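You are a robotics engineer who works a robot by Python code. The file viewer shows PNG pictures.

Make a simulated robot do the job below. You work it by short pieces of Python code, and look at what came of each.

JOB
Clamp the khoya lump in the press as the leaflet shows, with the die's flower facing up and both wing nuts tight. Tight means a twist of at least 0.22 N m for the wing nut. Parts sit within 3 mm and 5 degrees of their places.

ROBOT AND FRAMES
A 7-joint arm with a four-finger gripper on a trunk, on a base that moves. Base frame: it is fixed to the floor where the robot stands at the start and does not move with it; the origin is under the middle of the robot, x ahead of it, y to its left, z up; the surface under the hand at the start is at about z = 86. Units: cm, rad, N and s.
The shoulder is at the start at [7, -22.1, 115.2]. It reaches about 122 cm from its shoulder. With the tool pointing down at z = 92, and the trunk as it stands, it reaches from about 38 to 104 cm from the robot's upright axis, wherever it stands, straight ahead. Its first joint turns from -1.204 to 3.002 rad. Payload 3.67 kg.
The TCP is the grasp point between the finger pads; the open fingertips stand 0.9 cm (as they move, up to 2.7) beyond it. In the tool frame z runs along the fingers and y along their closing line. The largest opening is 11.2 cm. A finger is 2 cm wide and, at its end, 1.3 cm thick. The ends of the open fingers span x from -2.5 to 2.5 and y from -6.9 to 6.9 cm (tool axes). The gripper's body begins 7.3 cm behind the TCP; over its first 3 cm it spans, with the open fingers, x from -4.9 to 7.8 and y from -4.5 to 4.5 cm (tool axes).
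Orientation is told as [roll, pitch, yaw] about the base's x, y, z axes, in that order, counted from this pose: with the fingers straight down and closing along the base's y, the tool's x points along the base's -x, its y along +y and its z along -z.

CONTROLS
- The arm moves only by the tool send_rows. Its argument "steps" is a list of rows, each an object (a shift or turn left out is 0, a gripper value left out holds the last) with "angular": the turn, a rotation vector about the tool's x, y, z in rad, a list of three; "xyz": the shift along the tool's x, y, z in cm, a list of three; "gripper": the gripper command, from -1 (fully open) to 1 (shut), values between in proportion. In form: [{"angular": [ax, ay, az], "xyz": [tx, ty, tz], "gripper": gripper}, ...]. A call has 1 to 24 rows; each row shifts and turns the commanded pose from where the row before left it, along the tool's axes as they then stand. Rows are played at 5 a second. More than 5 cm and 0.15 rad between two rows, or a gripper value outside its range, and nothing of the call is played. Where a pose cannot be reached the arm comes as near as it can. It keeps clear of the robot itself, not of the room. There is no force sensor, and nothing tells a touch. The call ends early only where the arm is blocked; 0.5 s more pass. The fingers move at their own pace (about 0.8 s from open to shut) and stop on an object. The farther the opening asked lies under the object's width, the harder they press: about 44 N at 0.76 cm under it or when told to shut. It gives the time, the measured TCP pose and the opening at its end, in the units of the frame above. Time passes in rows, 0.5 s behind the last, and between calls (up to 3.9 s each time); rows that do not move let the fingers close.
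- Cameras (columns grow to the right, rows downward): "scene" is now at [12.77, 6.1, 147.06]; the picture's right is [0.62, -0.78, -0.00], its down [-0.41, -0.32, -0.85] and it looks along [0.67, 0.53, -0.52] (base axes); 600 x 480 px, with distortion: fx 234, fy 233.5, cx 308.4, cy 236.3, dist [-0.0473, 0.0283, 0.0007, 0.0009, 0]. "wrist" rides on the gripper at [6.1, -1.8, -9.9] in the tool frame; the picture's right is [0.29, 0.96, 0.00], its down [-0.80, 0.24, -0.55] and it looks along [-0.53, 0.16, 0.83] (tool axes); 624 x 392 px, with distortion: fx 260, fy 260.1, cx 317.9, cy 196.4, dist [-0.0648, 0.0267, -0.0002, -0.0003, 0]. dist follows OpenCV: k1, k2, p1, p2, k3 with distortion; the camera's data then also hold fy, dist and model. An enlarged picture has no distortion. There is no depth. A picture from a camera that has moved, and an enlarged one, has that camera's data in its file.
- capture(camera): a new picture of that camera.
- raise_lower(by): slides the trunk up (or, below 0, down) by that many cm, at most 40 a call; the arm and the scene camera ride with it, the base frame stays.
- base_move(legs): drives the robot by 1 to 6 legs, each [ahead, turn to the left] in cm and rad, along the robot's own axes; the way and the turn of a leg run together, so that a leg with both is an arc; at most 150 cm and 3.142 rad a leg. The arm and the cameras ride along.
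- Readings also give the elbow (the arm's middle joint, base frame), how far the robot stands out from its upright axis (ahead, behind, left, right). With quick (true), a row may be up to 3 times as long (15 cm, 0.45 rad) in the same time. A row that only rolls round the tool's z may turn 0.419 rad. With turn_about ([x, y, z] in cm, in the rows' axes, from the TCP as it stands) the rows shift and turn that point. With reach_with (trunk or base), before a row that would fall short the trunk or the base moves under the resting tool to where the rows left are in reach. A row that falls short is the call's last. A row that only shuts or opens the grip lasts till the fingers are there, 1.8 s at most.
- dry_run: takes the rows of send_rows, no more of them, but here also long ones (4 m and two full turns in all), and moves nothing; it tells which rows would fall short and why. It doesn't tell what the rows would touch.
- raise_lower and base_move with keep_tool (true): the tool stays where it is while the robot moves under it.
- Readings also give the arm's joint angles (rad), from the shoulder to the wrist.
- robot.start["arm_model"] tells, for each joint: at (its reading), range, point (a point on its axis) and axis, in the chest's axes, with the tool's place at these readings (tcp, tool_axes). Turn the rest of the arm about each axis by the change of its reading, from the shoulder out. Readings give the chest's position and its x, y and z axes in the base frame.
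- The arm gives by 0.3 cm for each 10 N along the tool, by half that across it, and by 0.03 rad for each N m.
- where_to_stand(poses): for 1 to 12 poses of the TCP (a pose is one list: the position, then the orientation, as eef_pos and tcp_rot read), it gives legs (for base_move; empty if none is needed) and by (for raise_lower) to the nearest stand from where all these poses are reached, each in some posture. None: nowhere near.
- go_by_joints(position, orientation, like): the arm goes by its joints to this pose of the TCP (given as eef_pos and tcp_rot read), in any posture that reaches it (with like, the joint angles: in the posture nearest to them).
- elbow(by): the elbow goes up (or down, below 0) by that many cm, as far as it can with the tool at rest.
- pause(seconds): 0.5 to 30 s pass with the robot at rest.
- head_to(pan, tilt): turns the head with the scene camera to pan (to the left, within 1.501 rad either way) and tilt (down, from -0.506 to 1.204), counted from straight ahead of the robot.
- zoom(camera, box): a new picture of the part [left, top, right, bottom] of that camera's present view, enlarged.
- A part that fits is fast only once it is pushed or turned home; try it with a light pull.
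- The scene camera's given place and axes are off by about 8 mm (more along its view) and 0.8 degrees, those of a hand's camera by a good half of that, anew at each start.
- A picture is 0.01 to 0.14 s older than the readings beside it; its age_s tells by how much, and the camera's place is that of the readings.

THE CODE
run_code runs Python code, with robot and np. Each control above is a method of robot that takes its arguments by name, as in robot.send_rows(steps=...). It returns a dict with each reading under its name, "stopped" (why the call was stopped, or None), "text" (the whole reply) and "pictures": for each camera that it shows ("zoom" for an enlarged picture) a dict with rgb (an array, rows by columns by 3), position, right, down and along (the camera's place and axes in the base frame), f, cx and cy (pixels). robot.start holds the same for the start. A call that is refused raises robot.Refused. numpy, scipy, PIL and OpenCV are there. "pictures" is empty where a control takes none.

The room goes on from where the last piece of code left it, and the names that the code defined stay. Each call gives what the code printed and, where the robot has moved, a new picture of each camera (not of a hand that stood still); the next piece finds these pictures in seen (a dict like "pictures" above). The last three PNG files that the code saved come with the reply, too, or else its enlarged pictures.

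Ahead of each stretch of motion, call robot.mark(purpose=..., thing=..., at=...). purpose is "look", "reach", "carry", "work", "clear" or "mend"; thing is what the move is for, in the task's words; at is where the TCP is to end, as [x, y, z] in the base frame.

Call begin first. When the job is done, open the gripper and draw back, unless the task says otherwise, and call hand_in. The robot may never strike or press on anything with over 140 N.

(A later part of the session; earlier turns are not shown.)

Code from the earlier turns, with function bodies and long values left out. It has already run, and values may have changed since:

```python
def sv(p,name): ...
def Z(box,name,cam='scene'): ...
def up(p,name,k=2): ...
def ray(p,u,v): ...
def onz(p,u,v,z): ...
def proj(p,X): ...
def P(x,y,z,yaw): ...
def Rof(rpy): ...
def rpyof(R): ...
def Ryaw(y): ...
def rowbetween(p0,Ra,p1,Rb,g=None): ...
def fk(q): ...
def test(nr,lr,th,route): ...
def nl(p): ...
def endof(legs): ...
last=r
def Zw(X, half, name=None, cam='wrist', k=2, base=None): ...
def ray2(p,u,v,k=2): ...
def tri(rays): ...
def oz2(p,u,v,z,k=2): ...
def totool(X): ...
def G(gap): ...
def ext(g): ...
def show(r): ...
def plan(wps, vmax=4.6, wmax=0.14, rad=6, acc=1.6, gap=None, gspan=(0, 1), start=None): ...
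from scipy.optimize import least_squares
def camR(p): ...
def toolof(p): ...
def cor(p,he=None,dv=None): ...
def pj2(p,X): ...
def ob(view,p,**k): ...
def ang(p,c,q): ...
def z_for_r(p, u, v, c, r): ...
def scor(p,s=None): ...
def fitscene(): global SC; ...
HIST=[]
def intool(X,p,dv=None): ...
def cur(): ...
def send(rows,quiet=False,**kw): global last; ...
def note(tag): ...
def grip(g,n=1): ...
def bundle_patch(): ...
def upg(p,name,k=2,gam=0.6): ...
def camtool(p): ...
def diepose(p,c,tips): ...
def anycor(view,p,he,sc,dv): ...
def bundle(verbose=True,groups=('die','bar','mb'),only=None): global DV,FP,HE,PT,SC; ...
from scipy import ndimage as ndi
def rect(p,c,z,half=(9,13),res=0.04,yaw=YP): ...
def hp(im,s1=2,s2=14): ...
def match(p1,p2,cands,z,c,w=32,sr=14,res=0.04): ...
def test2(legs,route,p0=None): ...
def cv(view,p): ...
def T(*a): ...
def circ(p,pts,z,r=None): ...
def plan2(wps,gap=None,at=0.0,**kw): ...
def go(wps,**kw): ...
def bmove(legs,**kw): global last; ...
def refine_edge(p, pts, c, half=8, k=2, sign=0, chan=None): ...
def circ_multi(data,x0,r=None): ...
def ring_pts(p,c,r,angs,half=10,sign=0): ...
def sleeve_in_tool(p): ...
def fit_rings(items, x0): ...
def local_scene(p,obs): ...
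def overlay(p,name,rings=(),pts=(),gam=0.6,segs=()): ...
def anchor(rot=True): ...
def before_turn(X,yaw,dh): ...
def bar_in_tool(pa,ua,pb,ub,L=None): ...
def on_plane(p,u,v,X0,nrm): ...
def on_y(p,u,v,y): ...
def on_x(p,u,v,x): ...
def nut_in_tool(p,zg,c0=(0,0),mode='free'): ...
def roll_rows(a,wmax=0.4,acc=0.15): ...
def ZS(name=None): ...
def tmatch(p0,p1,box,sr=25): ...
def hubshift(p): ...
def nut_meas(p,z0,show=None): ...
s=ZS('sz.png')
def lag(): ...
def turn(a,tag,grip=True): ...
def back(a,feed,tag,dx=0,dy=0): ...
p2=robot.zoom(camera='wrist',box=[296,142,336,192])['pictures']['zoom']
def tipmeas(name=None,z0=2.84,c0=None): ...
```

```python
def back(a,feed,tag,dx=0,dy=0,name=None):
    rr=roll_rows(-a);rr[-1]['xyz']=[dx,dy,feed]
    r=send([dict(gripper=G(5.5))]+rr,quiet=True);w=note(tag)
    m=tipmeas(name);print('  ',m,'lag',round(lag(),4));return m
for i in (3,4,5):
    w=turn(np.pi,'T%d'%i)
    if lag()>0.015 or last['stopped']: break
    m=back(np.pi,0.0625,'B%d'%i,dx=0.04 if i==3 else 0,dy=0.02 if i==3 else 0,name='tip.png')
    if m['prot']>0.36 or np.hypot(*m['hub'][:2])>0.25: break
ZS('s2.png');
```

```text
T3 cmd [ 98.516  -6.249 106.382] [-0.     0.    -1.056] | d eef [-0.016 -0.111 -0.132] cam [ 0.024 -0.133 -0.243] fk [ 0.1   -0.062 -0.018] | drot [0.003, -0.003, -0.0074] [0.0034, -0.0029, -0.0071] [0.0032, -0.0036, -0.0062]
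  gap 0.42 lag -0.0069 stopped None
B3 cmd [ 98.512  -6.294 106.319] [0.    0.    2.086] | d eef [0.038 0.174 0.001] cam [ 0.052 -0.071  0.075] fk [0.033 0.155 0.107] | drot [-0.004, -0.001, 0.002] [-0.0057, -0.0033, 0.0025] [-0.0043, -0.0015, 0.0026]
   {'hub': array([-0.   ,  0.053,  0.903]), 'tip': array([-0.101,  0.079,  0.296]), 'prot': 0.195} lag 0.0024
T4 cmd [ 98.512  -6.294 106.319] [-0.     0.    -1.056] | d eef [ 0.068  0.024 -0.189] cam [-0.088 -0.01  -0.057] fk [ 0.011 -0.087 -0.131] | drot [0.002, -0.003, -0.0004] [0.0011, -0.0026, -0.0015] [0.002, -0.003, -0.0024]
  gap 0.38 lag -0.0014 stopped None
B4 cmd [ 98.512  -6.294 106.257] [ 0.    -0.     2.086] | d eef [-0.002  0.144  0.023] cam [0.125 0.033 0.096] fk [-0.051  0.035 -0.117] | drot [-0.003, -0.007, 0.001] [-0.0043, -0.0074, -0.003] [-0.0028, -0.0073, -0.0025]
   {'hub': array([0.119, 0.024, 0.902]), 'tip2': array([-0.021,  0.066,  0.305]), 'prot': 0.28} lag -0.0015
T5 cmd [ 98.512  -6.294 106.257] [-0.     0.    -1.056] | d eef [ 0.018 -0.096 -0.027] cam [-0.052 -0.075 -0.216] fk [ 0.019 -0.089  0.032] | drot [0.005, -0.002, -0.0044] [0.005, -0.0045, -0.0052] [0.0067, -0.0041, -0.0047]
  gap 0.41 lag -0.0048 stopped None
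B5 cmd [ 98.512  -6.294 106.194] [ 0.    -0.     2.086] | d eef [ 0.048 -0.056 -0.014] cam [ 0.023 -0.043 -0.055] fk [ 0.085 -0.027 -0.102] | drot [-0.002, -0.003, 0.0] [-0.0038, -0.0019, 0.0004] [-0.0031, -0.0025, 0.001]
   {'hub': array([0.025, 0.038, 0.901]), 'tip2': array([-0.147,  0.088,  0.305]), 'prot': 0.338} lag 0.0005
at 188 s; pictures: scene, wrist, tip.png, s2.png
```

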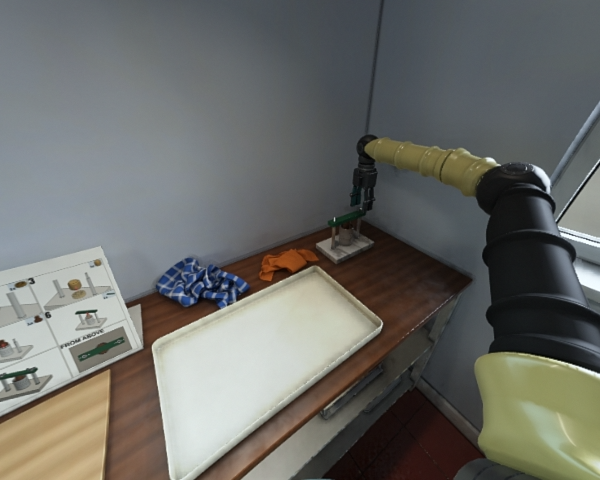

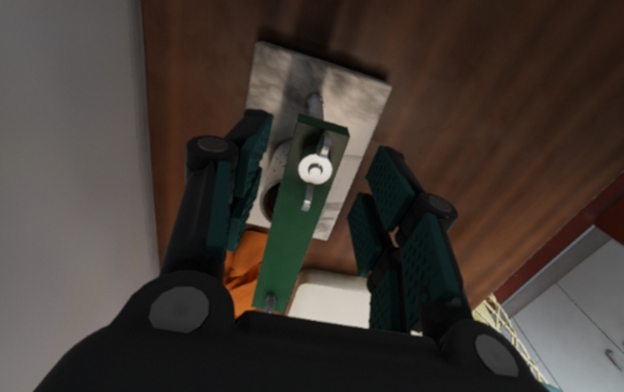

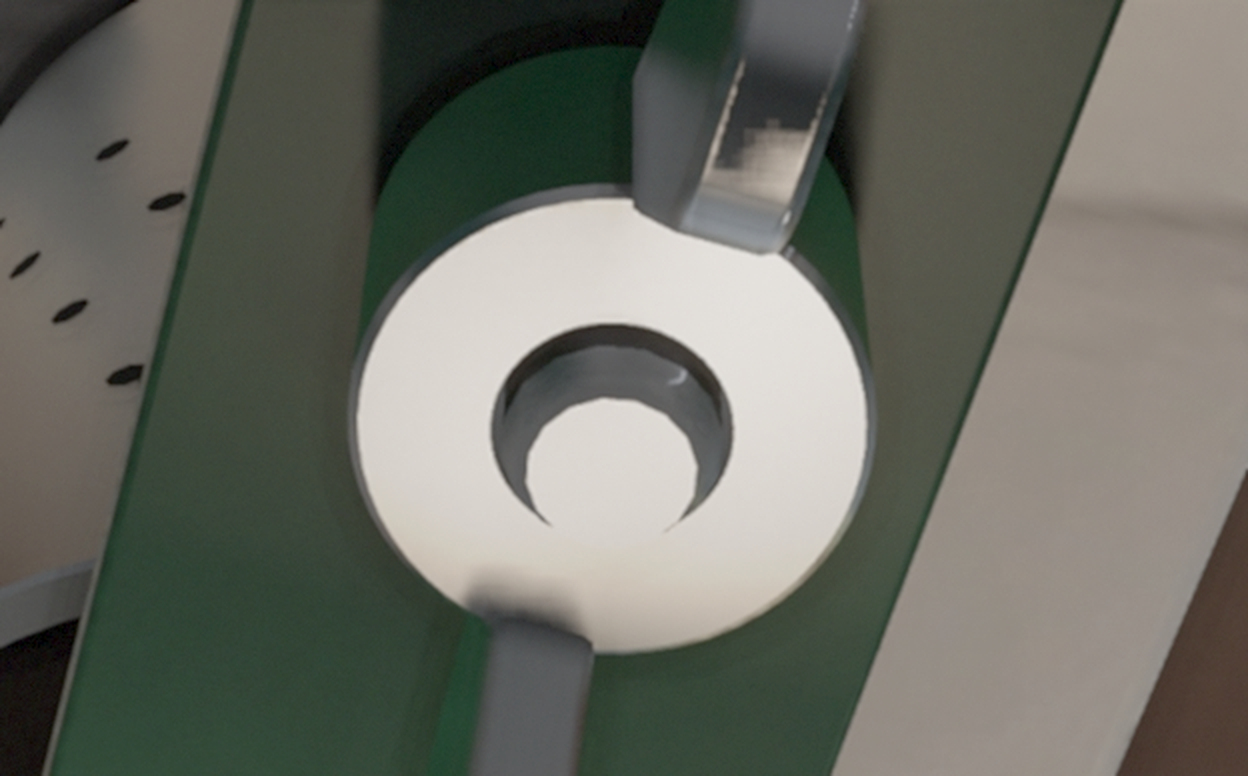

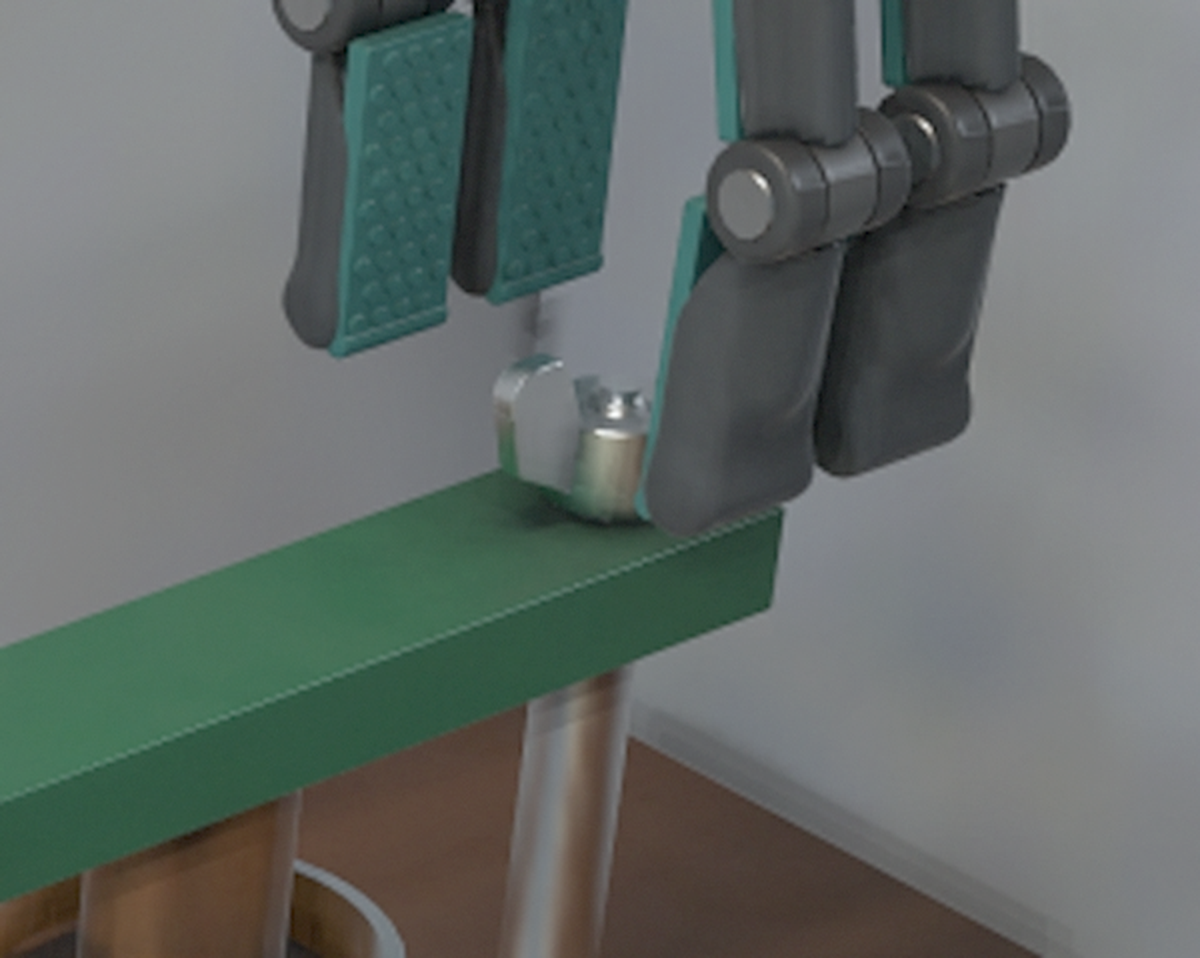

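```python
s5=ZS()
print(s['f'],s5['f'],s['position'],s5['position'])
import cv2
def tm(a,b,box,sr=30):
    x0,y0,x1,y1=[int(v/2) for v in box];A=cv2.GaussianBlur(a['rgb'].astype(np.float32),(0,0),0.8);B=cv2.GaussianBlur(b['rgb'].astype(np.float32),(0,0),0.8)
    T=A[y0:y1,x0:x1];X0=max(0,x0-sr);Y0=max(0,y0-sr);S=B[Y0:y1+sr,X0:x1+sr];m=cv2.matchTemplate(S,T,cv2.TM_CCOEFF_NORMED);j,i=np.unravel_index(m.argmax(),m.shape)
    sub=lambda l,c,r:(l-r)/(2*(l-2*c+r))
    return np.round([2*(i+X0-x0+sub(*m[j,i-1:i+2])),2*(j+Y0-y0+sub(*m[j-1:j+2,i])),m.max()],2)
print('wing',tm(s,s5,[490,295,580,390]),'hub',tm(s,s5,[580,365,640,420]),'barend',tm(s,s5,[700,520,810,620]),'post',tm(s,s5,[490,600,680,700]))
a=pj2(s5,np.array([PT['st2']]))[0];b=pj2(s5,np.array([PT['st2']-[0,0,1]]))[0];print(a,b,b-a)
pz=robot.zoom(camera='scene',box=[354,206,367,216])['pictures']['zoom'];upg(pz,'s3.png')
```

```text
3592.1 3592.1 [ 11.88  24.07 146.68] [ 11.85  24.1  147.2 ]
wing [-4.19 53.53  0.98] hub [-4.55 53.82  0.97] barend [-4.   35.26  1.  ] post [-1.68 34.4   1.  ]
[601.528 499.473] [593.035 564.882] [-8.494 65.409]
at 188 s; pictures: s3.png
```

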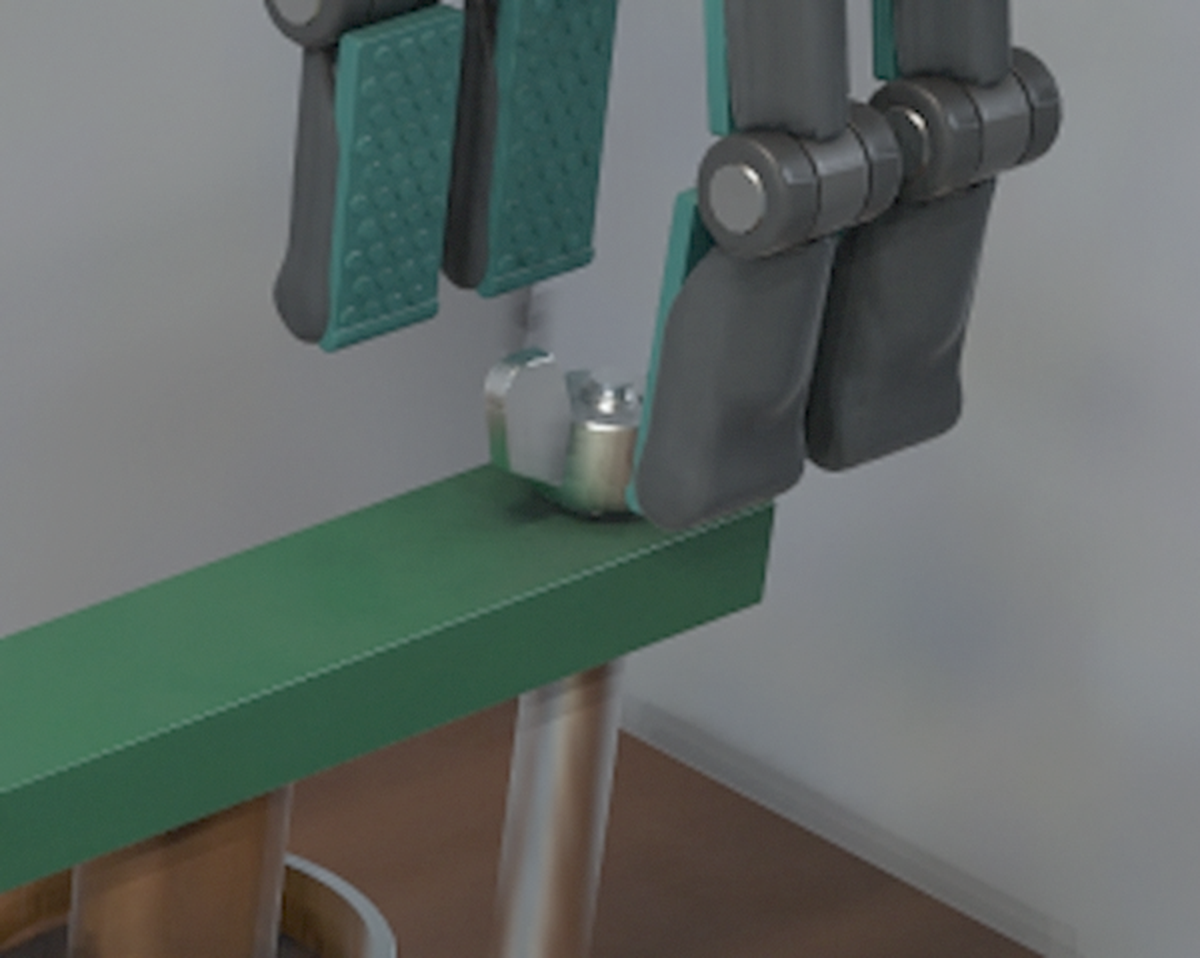

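```python
w=turn(np.pi,'T6')
send([dict(gripper=G(5.5))],quiet=True)
WB=[276,108,356,208]
pa=robot.zoom(camera='wrist',box=[256,118,376,193])['pictures']['zoom'];upg(pa,'a.png')
pa2=robot.zoom(camera='wrist',box=[256,150,376,225])['pictures']['zoom'];upg(pa2,'a2.png')
ma=tipmeas();print(ma)
rr=roll_rows(-np.pi);rr[-1]['xyz']=[0,0,0.09]
send(rr,quiet=True);note('B6')
pb=robot.zoom(camera='wrist',box=[256,112,376,187])['pictures']['zoom'];upg(pb,'b.png')
mb=tipmeas();print(mb)
```

```text
T6 cmd [ 98.512  -6.294 106.194] [-0.     0.    -1.056] | d eef [ 0.128 -0.026 -0.074] cam [ 0.106 -0.082  0.   ] fk [ 0.001 -0.027 -0.127] | drot [0.001, -0.003, -0.0024] [0.0026, -0.0042, -0.0027] [0.0015, -0.0031, -0.0012]
  gap 0.37 lag -0.0021 stopped None
{'hub': array([ 0.002, -0.1  ,  0.931]), 'tip': array([-0.152, -0.051,  0.36 ]), 'prot': 0.305}
B6 cmd [ 98.512  -6.294 106.104] [0.    0.    2.086] | d eef [ 0.038  0.144 -0.174] cam [-0.034  0.106  0.024] fk [ 0.055  0.136 -0.065] | drot [-0.003, -0.008, 0.001] [-0.0053, -0.0071, -0.0011] [-0.0037, -0.0059, 0.0007]
{'hub': array([0.026, 0.055, 0.902]), 'tip2': array([-0.18 ,  0.116,  0.305]), 'prot': 0.405}
at 194 s; pictures: scene, wrist, a.png, a2.png, b.png
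```

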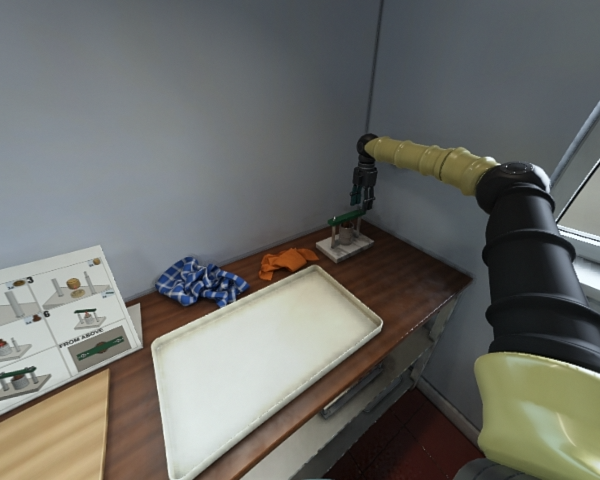

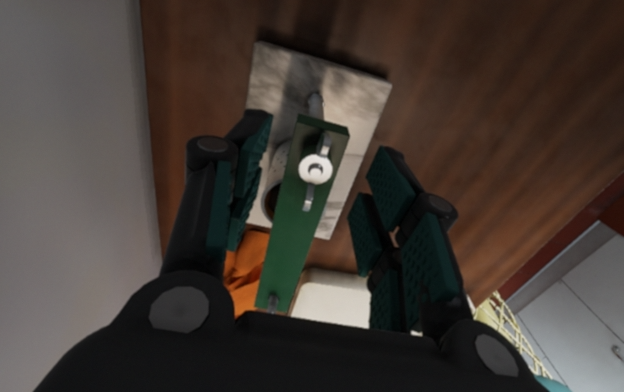

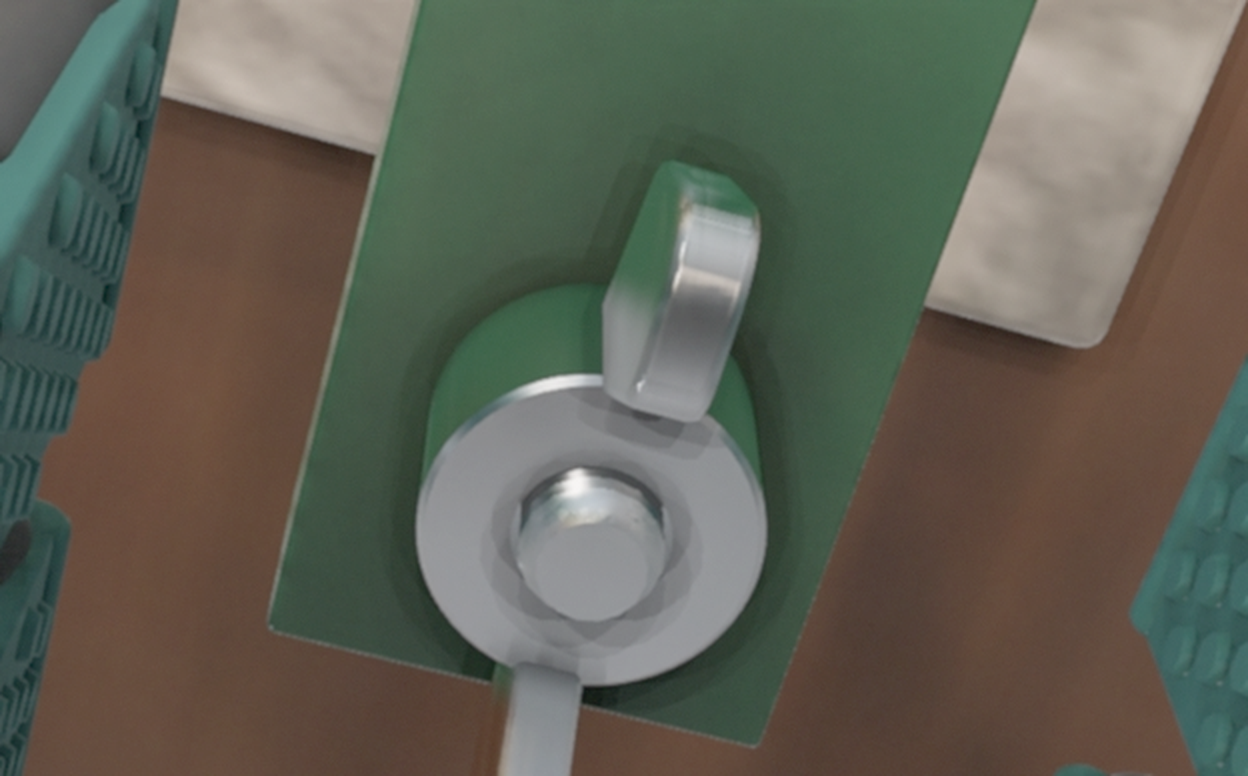

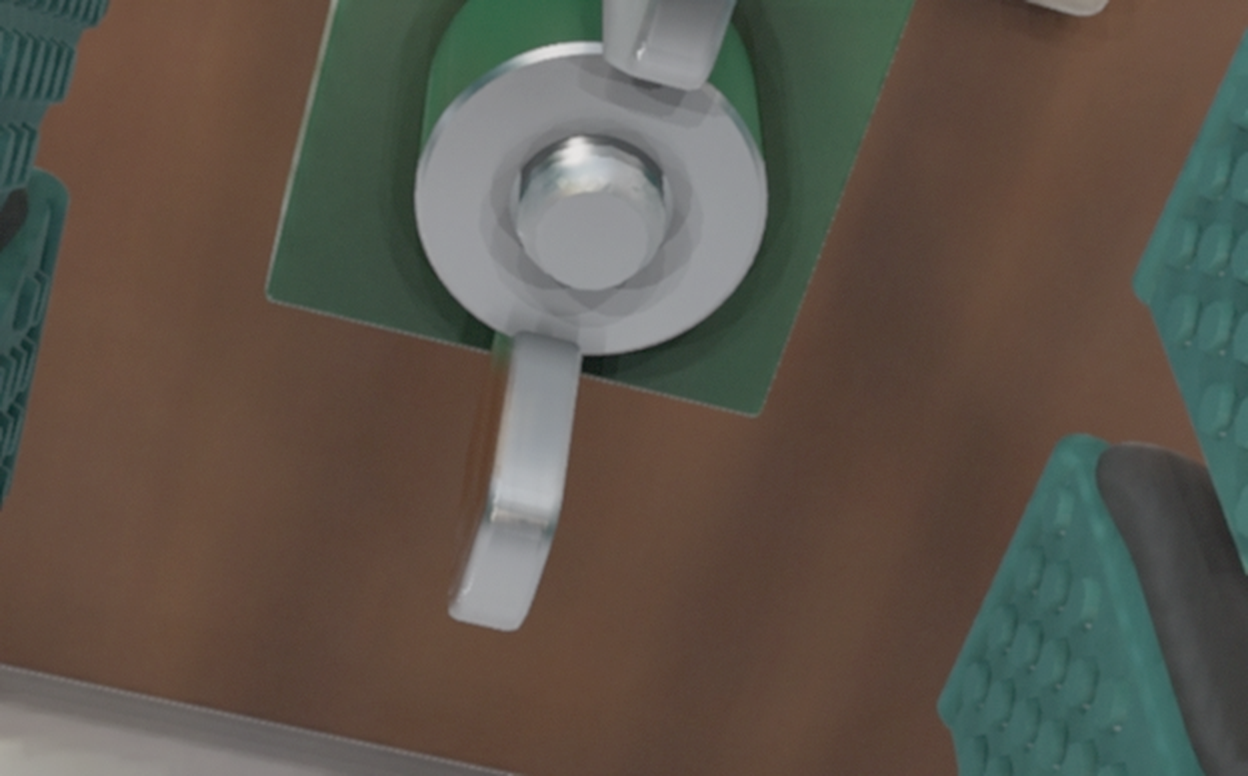

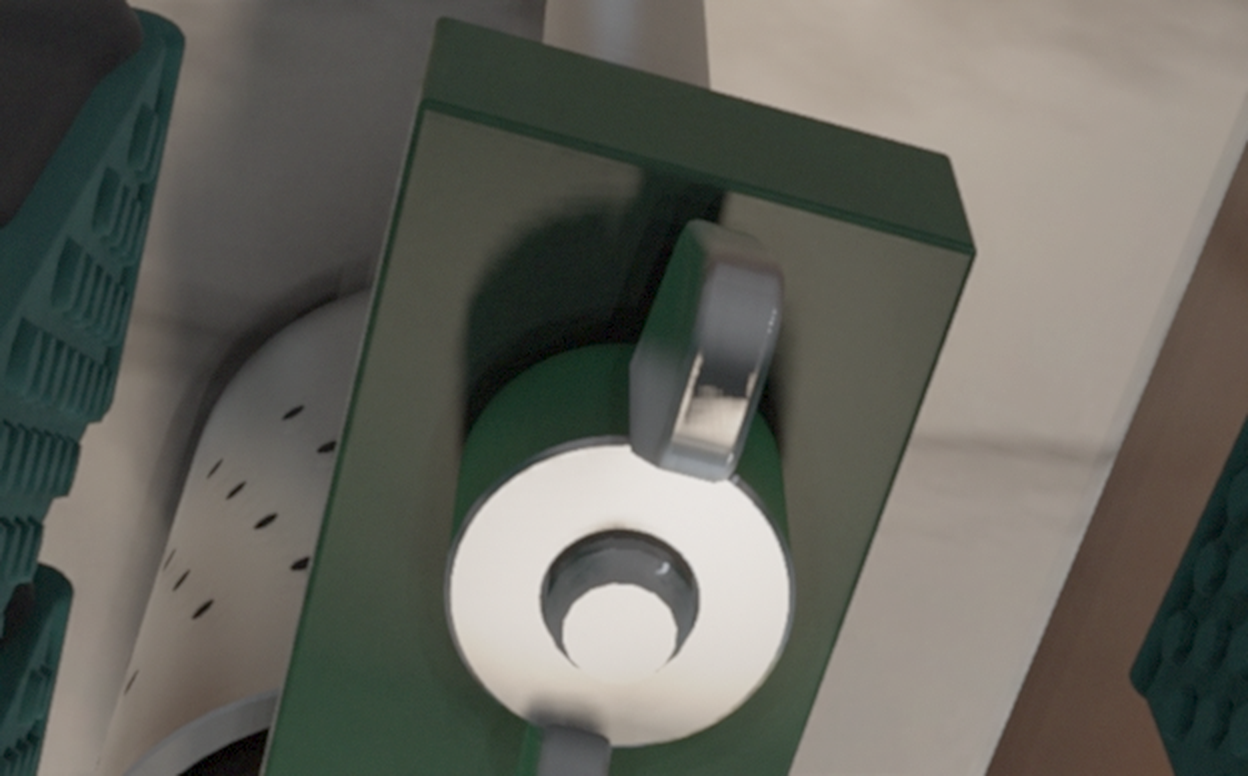

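```python
def hubfit(p,r=0.95,z0=2.84):
    q=camtool(p);c=np.array([0.0,0.0,z0]);out={}
    ang=np.radians([100,110,120,130,140,150,200,210,220,230,240,250,260,270,75,85])
    for half in (30,10,5):
        pts=ring_pts(q,c,0.94,ang,half=half);X=np.array([oz2(q,u,v,z0)[:2] for u,v in pts])
        s_=least_squares(lambda x:np.linalg.norm(X-x[:2],axis=1)-x[2],np.r_[c[:2],0.94],loss='cauchy',f_scale=0.01);c=np.r_[s_.x[:2],z0]
    top=s_.x
    # bottom rim
    angb=np.radians([-75,-68,-60,-52,-45,-38,-30,-22,40,48]);cb=np.r_[c[:2],z0+1.3]
    for half in (14,6):
        pts=ring_pts(q,cb,0.95,angb,half=half)
        f=lambda z:np.linalg.norm(np.array([oz2(q,u,v,z[0])[:2] for u,v in pts])-c[:2],axis=1)-(top[2]+0.02)
        s2=least_squares(f,[cb[2]],loss='cauchy',f_scale=0.01);cb[2]=s2.x[0]
    return top,cb[2],s2.fun.round(3),q
ta,za,fa,qa=hubfit(pa);tb,zb,fb,qb=hubfit(pb);print(ta,za,fa);print(tb,zb,fb)
# corners relative to the hub axis, heights below the hub top
for (ua,va),(ub,vb) in [((268,630),(975.5,253)),((758.5,747.5),(422,99.5))]:
    def f(x):
        A=oz2(qa,ua,va,2.84+x[0])[:2]-ta[:2];B=oz2(qb,ub,vb,2.84+x[0])[:2]-tb[:2]
        return A+B
    s_=least_squares(f,[1.4]);print(s_.x,s_.fun,oz2(qb,ub,vb,2.84+s_.x[0])[:2]-tb[:2])
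```

```text
[ 0.005 -0.101  0.945] 3.961610592443219 [-0.015 -0.007 -0.005 -0.002  0.004  0.005  0.004  0.002 -0.04  -0.022]
[0.026 0.058 0.922] 4.1387384099726825 [ 0.     0.001  0.001  0.001 -0.001  0.001 -0.    -0.002 -0.007  0.009]
[1.438] [-0.004 -0.013] [1.922 1.502]
[1.437] [-0.007 -0.026] [ 1.883 -1.663]
at 194 s; pictures: none, as the robot has not moved
```

```python
print(robot.start['arm_model'][6] if isinstance(robot.start['arm_model'],list) else robot.start['arm_model'])
MB=[312,204,378,262]
m0=robot.zoom(camera='scene',box=MB)['pictures']['zoom']
def rd():
    q=last['joint angles'];f,Rf,_=fk(q);Cx=np.array(last['chest axes']).T;e=cur()[1][2]
    wr=lambda a:float(np.angle(np.exp(1j*a)))
    return (wr(last['tcp_rot'][2]-e)+wr(rpyof(Cx@Rf)[2]-e))/2
def creep(step,n,lim=0.012):
    for i in range(n):
        send([dict(angular=[0,0,step])],quiet=True);l=rd()
        print('yaw',cur()[1][2].round(3),'lag',round(l,4),'gap',last['finger_gap'],'q7',last['joint angles'][6],last['stopped'])
        if l>lim or last['finger_gap']>0.5 or last['stopped']: return True
    return False
w=turn(2.9,'T7')
if lag()<0.01: print(creep(0.2,7))
ZS('s1.png');m1=robot.zoom(camera='scene',box=MB)['pictures']['zoom'];upg(m1,'m1.png')
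```

```text
{'at': [2.79794, -0.07854, 0.68277, 1.73748, -0.17558, -1.0931, 0.75276], 'range': [[-1.15192, 2.96706], [-0.40143, 2.56563], [-2.56563, 2.56563], [0.03491, 2.51327], [-2.86234, 2.86234], [-2.00713, 2.00713], [-3.00197, 3.00197]], 'point': [[6.98, -13.6, 0.01], [6.98, -22.13, 0.01], [12.22, -20.91, 14.66], [27.05, -15.75, 47.7], [38.65, -5.76, 43.84], [59.81, 14.06, 28.84], [59.81, 14.06, 23.34]], 'axis': [[0.0, -1.0, 0.0001], [0.9416, 0.0, -0.3368], [0.3357, 0.0786, 0.9387], [-0.6146, 0.7735, 0.155], [0.6482, 0.6072, -0.4595], [0.6837, -0.7298, 0.0001], [0.0002, 0.0, -1.0]], 'slides': [False, False, False, False, False, False, False], 'tcp': [59.81, 14.06, 6.69], 'tool_axes': [[-1.0, 0.0, -0.0002], [0.0, 1.0, 0.0], [0.0002, 0.0, -1.0]]}
T7 cmd [ 98.512  -6.294 106.104] [ 0.     0.    -0.814] | d eef [ 0.058 -0.026 -0.114] cam [0.118 0.019 0.034] fk [ 0.023  0.104 -0.088] | drot [0.003, -0.005, -0.001] [0.0032, -0.0029, -0.0033] [0.0039, -0.0026, -0.0027]
  gap 0.39 lag -0.0023 stopped None
yaw -1.014 lag -0.0031 gap 0.39 q7 1.382 None
yaw -1.214 lag -0.003 gap 0.39 q7 1.583 None
yaw -1.414 lag -0.0081 gap 0.39 q7 1.778 None
yaw -1.614 lag -0.008 gap 0.39 q7 1.974 None
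yaw -1.814 lag -0.0037 gap 0.39 q7 2.166 None
yaw -2.014 lag -0.0024 gap 0.39 q7 2.354 None
yaw -2.214 lag -0.0007 gap 0.39 q7 2.546 None
False
at 201 s; pictures: scene, wrist, s1.png, m1.png
```

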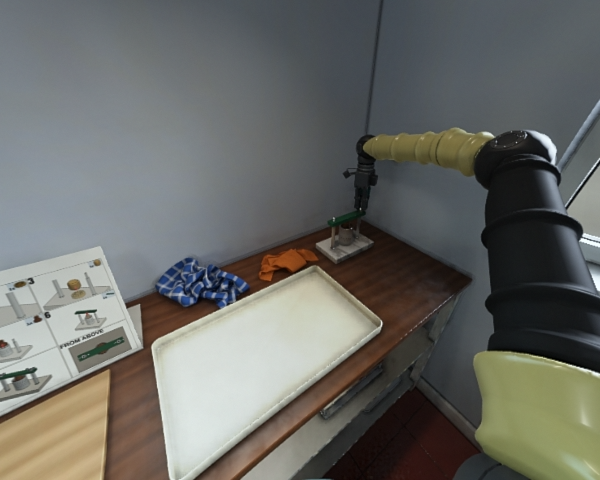

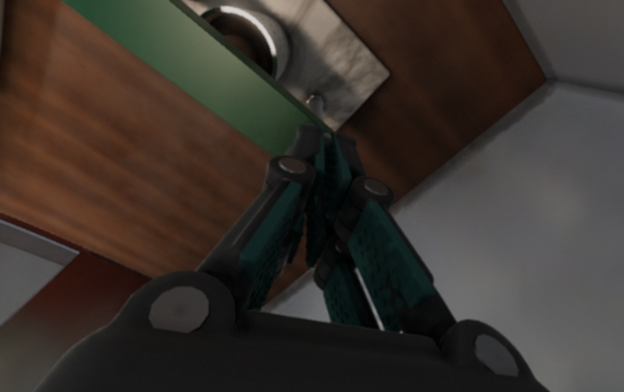

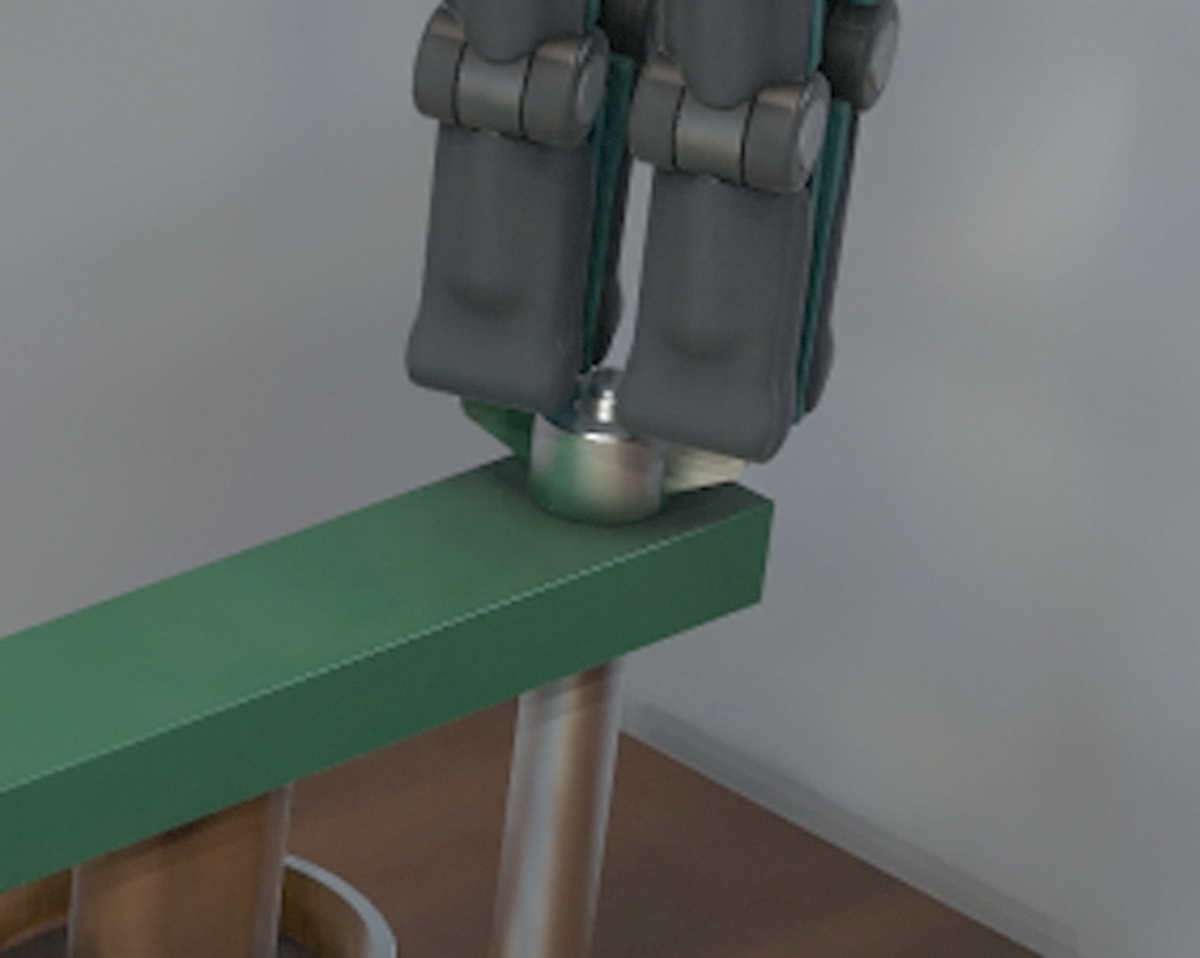

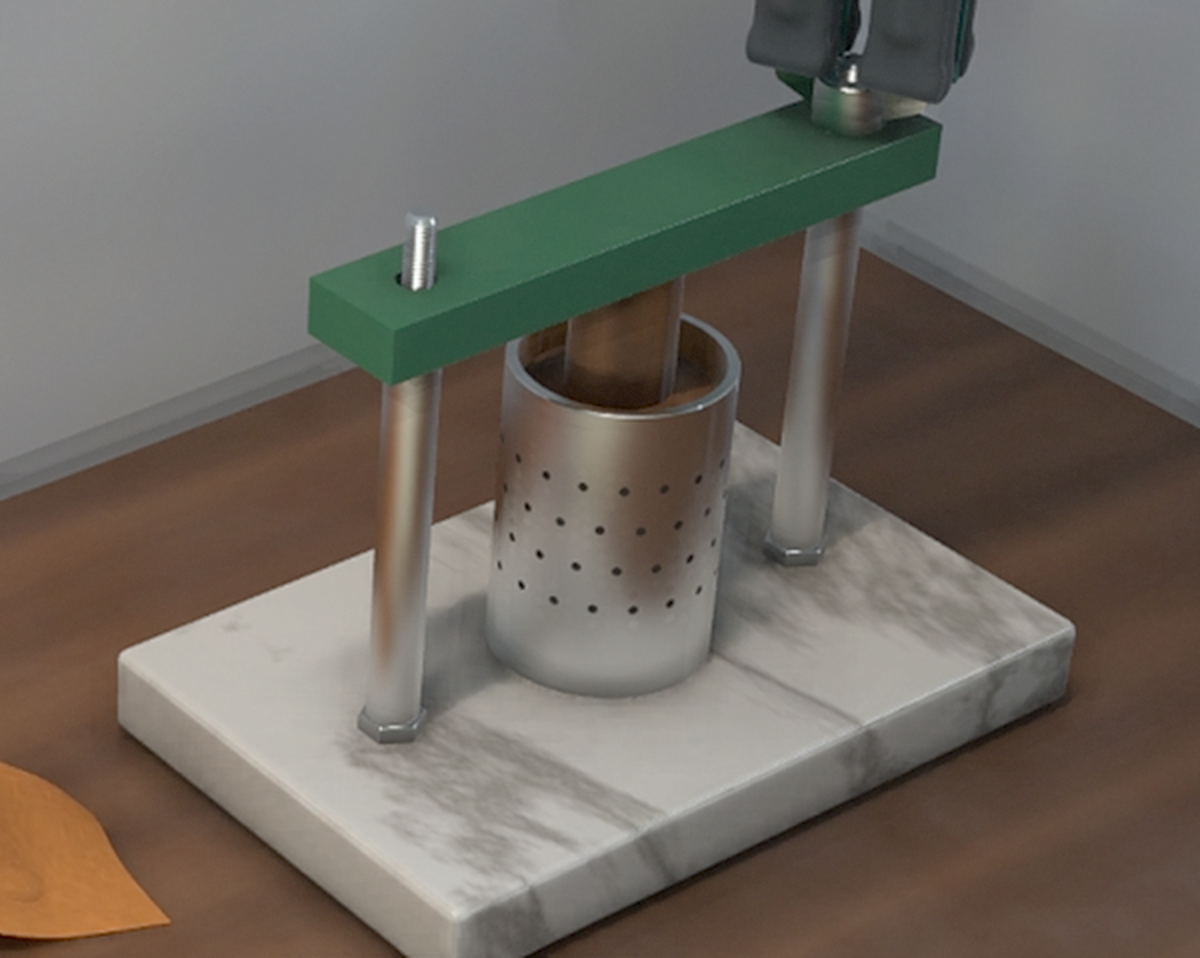

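```python
print(tm(m0,m1,[100,630,200,740]),tm(m0,m1,[1000,600,1100,720]),tm(m0,m1,[290,260,420,400]),tm(m0,m1,[860,130,960,210]),tm(m0,m1,[380,200,460,260]))
m=back(np.pi,0.08,'B7',name='tip.png')
pb=robot.zoom(camera='wrist',box=[256,128,376,203])['pictures']['zoom'];upg(pb,'b.png');ZS('s2.png');print(last['joint angles'])
```

```text
[-2.95 10.65  1.  ] [-5.02 10.11  1.  ] [-4.24 11.76  1.  ] [-5.67 12.    0.99] [-4.25 12.18  0.99]
B7 cmd [ 98.512  -6.294 106.024] [0.    0.    0.928] | d eef [ 0.038  0.094 -0.104] cam [-0.025  0.112  0.001] fk [0.087 0.274 0.018] | drot [0.006, -0.002, 0.0014] [0.0076, -0.006, -0.0008] [0.0046, -0.0044, 0.0012]
   {'hub': array([ 0.051, -0.029,  0.919]), 'tip2': array([ 0.488, -0.154,  0.305]), 'prot': -0.862} lag 0.0006
[2.03, 0.848, 0.976, 1.058, -1.189, -1.515, -0.534]
at 204 s; pictures: scene, wrist, tip.png, b.png, s2.png
```

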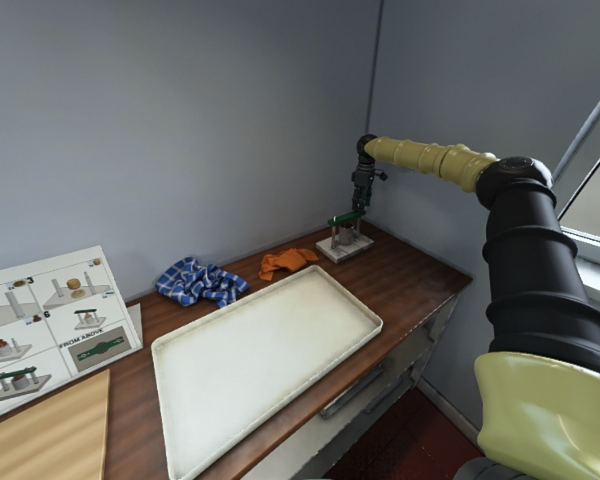

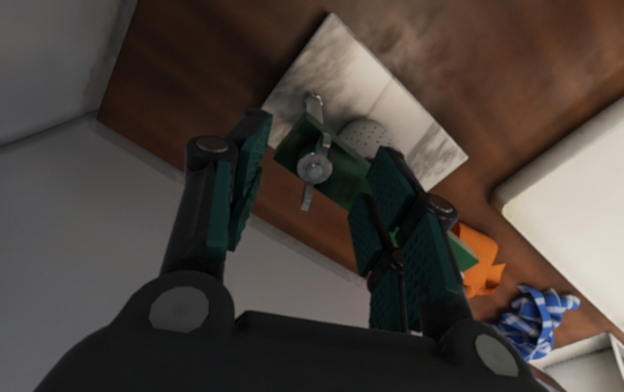

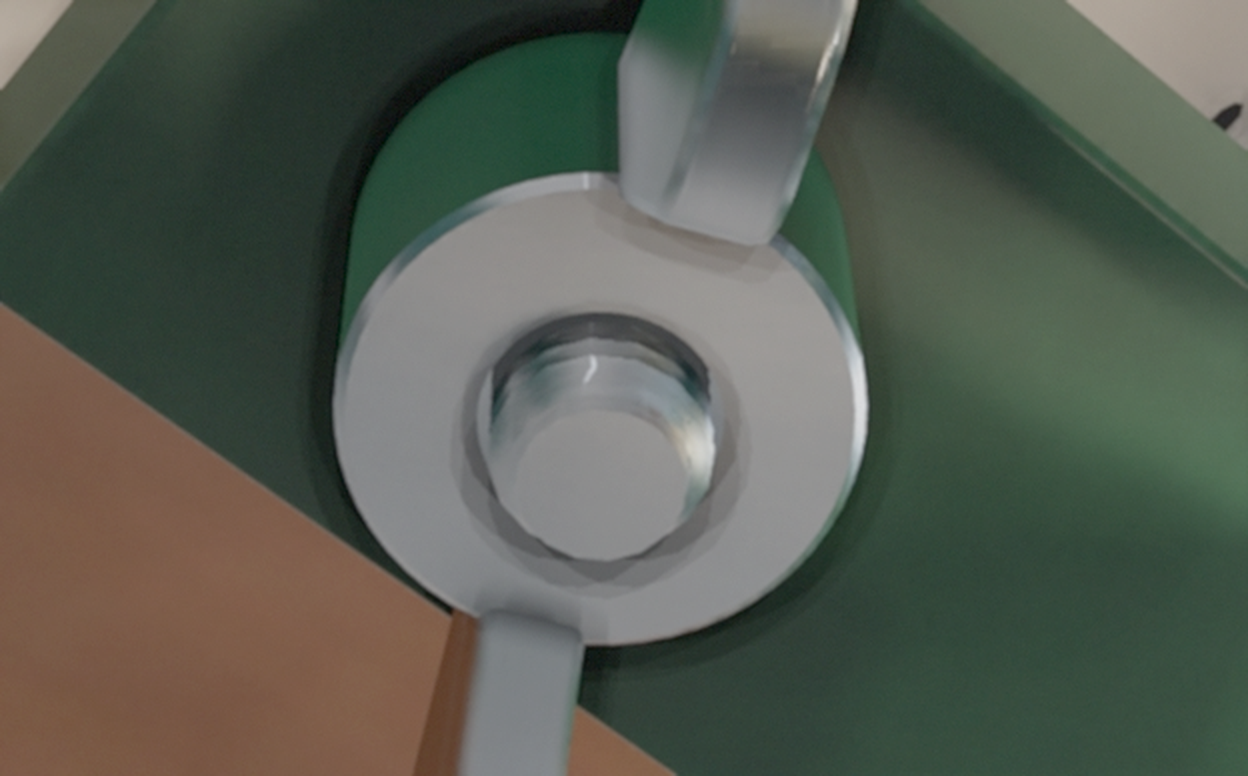

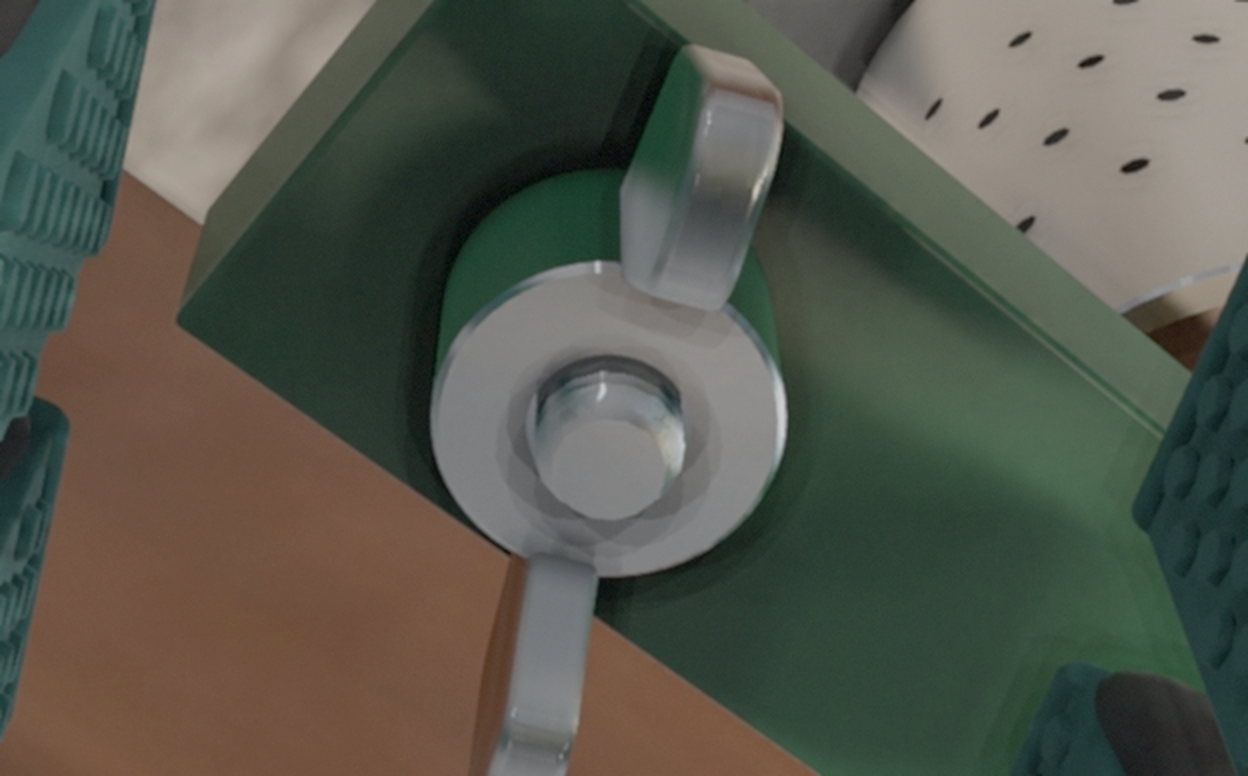

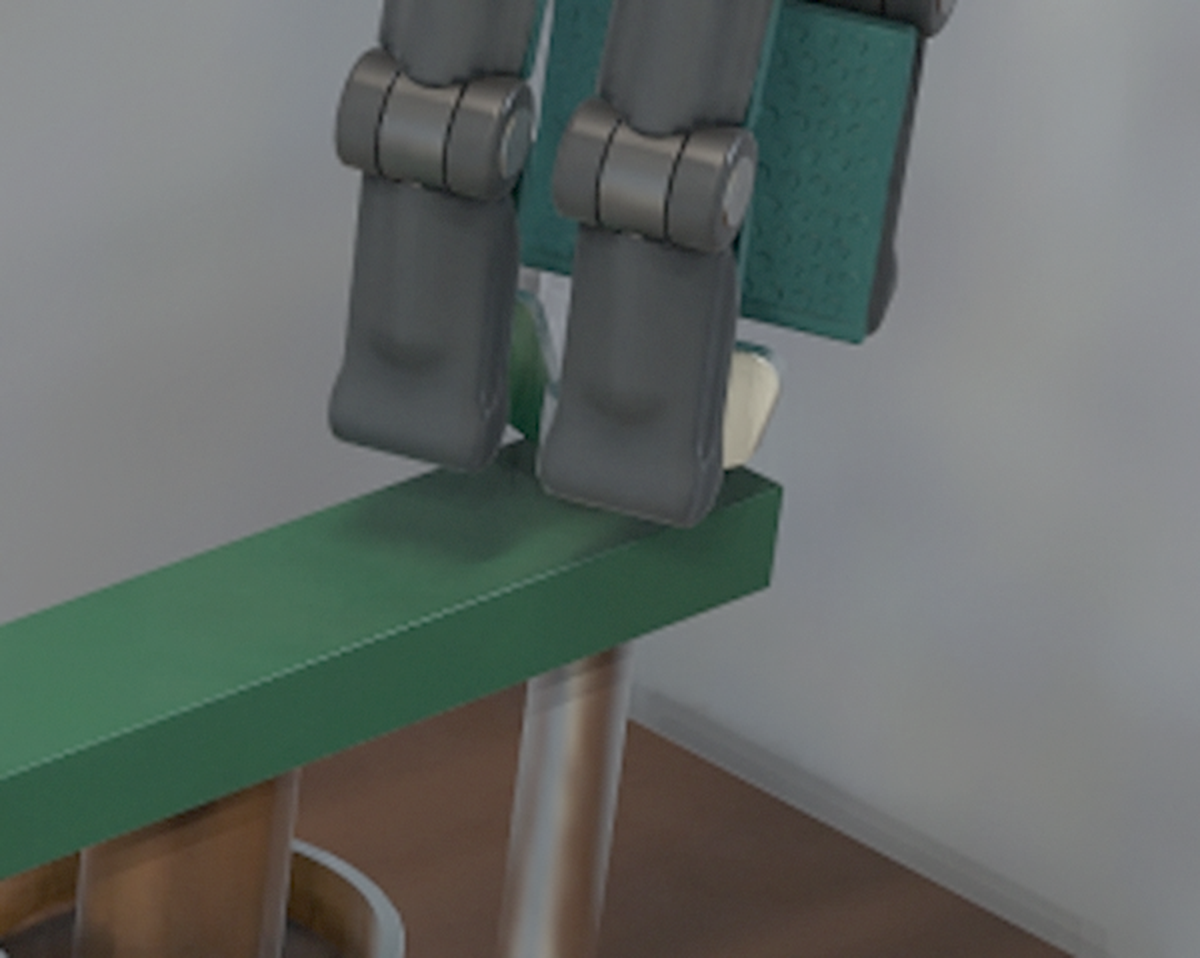

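```python
send([dict(gripper=1)],quiet=True);print('gripped',round(rd(),4),last['finger_gap'])
m0=robot.zoom(camera='scene',box=MB)['pictures']['zoom']
print(creep(0.2,12,lim=0.009))
w=note('C8');print(lag())
ZS('s1.png');m1=robot.zoom(camera='scene',box=MB)['pictures']['zoom'];upg(m1,'m1.png')
print(tm(m0,m1,[100,630,200,740]),tm(m0,m1,[1000,600,1100,720]),tm(m0,m1,[290,260,420,400]),tm(m0,m1,[860,130,960,210]),tm(m0,m1,[380,200,460,260]))
```

```text
gripped 0.0 0.39
yaw 0.728 lag -0.0013 gap 0.39 q7 -0.333 None
yaw 0.528 lag -0.0017 gap 0.39 q7 -0.133 None
yaw 0.328 lag -0.0059 gap 0.39 q7 0.065 None
yaw 0.128 lag -0.0032 gap 0.39 q7 0.265 None
yaw -0.072 lag -0.0003 gap 0.39 q7 0.456 None
yaw -0.272 lag -0.0014 gap 0.39 q7 0.658 None
yaw -0.472 lag -0.0042 gap 0.39 q7 0.86 None
yaw -0.672 lag -0.0063 gap 0.39 q7 1.056 None
yaw -0.872 lag -0.0031 gap 0.39 q7 1.253 None
yaw -1.072 lag -0.0017 gap 0.39 q7 1.443 None
yaw -1.272 lag 0.0029 gap 0.39 q7 1.634 None
yaw -1.472 lag 0.0081 gap 0.44 q7 1.822 None
False
C8 cmd [ 98.512  -6.294 106.024] [-0.     0.    -1.472] | d eef [0.058 0.034 0.046] cam [-0.095 -0.138  0.01 ] fk [ 0.066  0.119 -0.067] | drot [0.005, -0.003, 0.0084] [0.0065, -0.0045, 0.0091] [0.0056, -0.0035, 0.0079]
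0.008461572846441445
[-0.21  0.32  1.  ] [-0.52  0.26  1.  ] [-0.59  0.29  0.99] [-0.24  0.04  1.  ] [-0.57 -0.17  0.99]
at 212 s; pictures: scene, wrist, s1.png, m1.png
```

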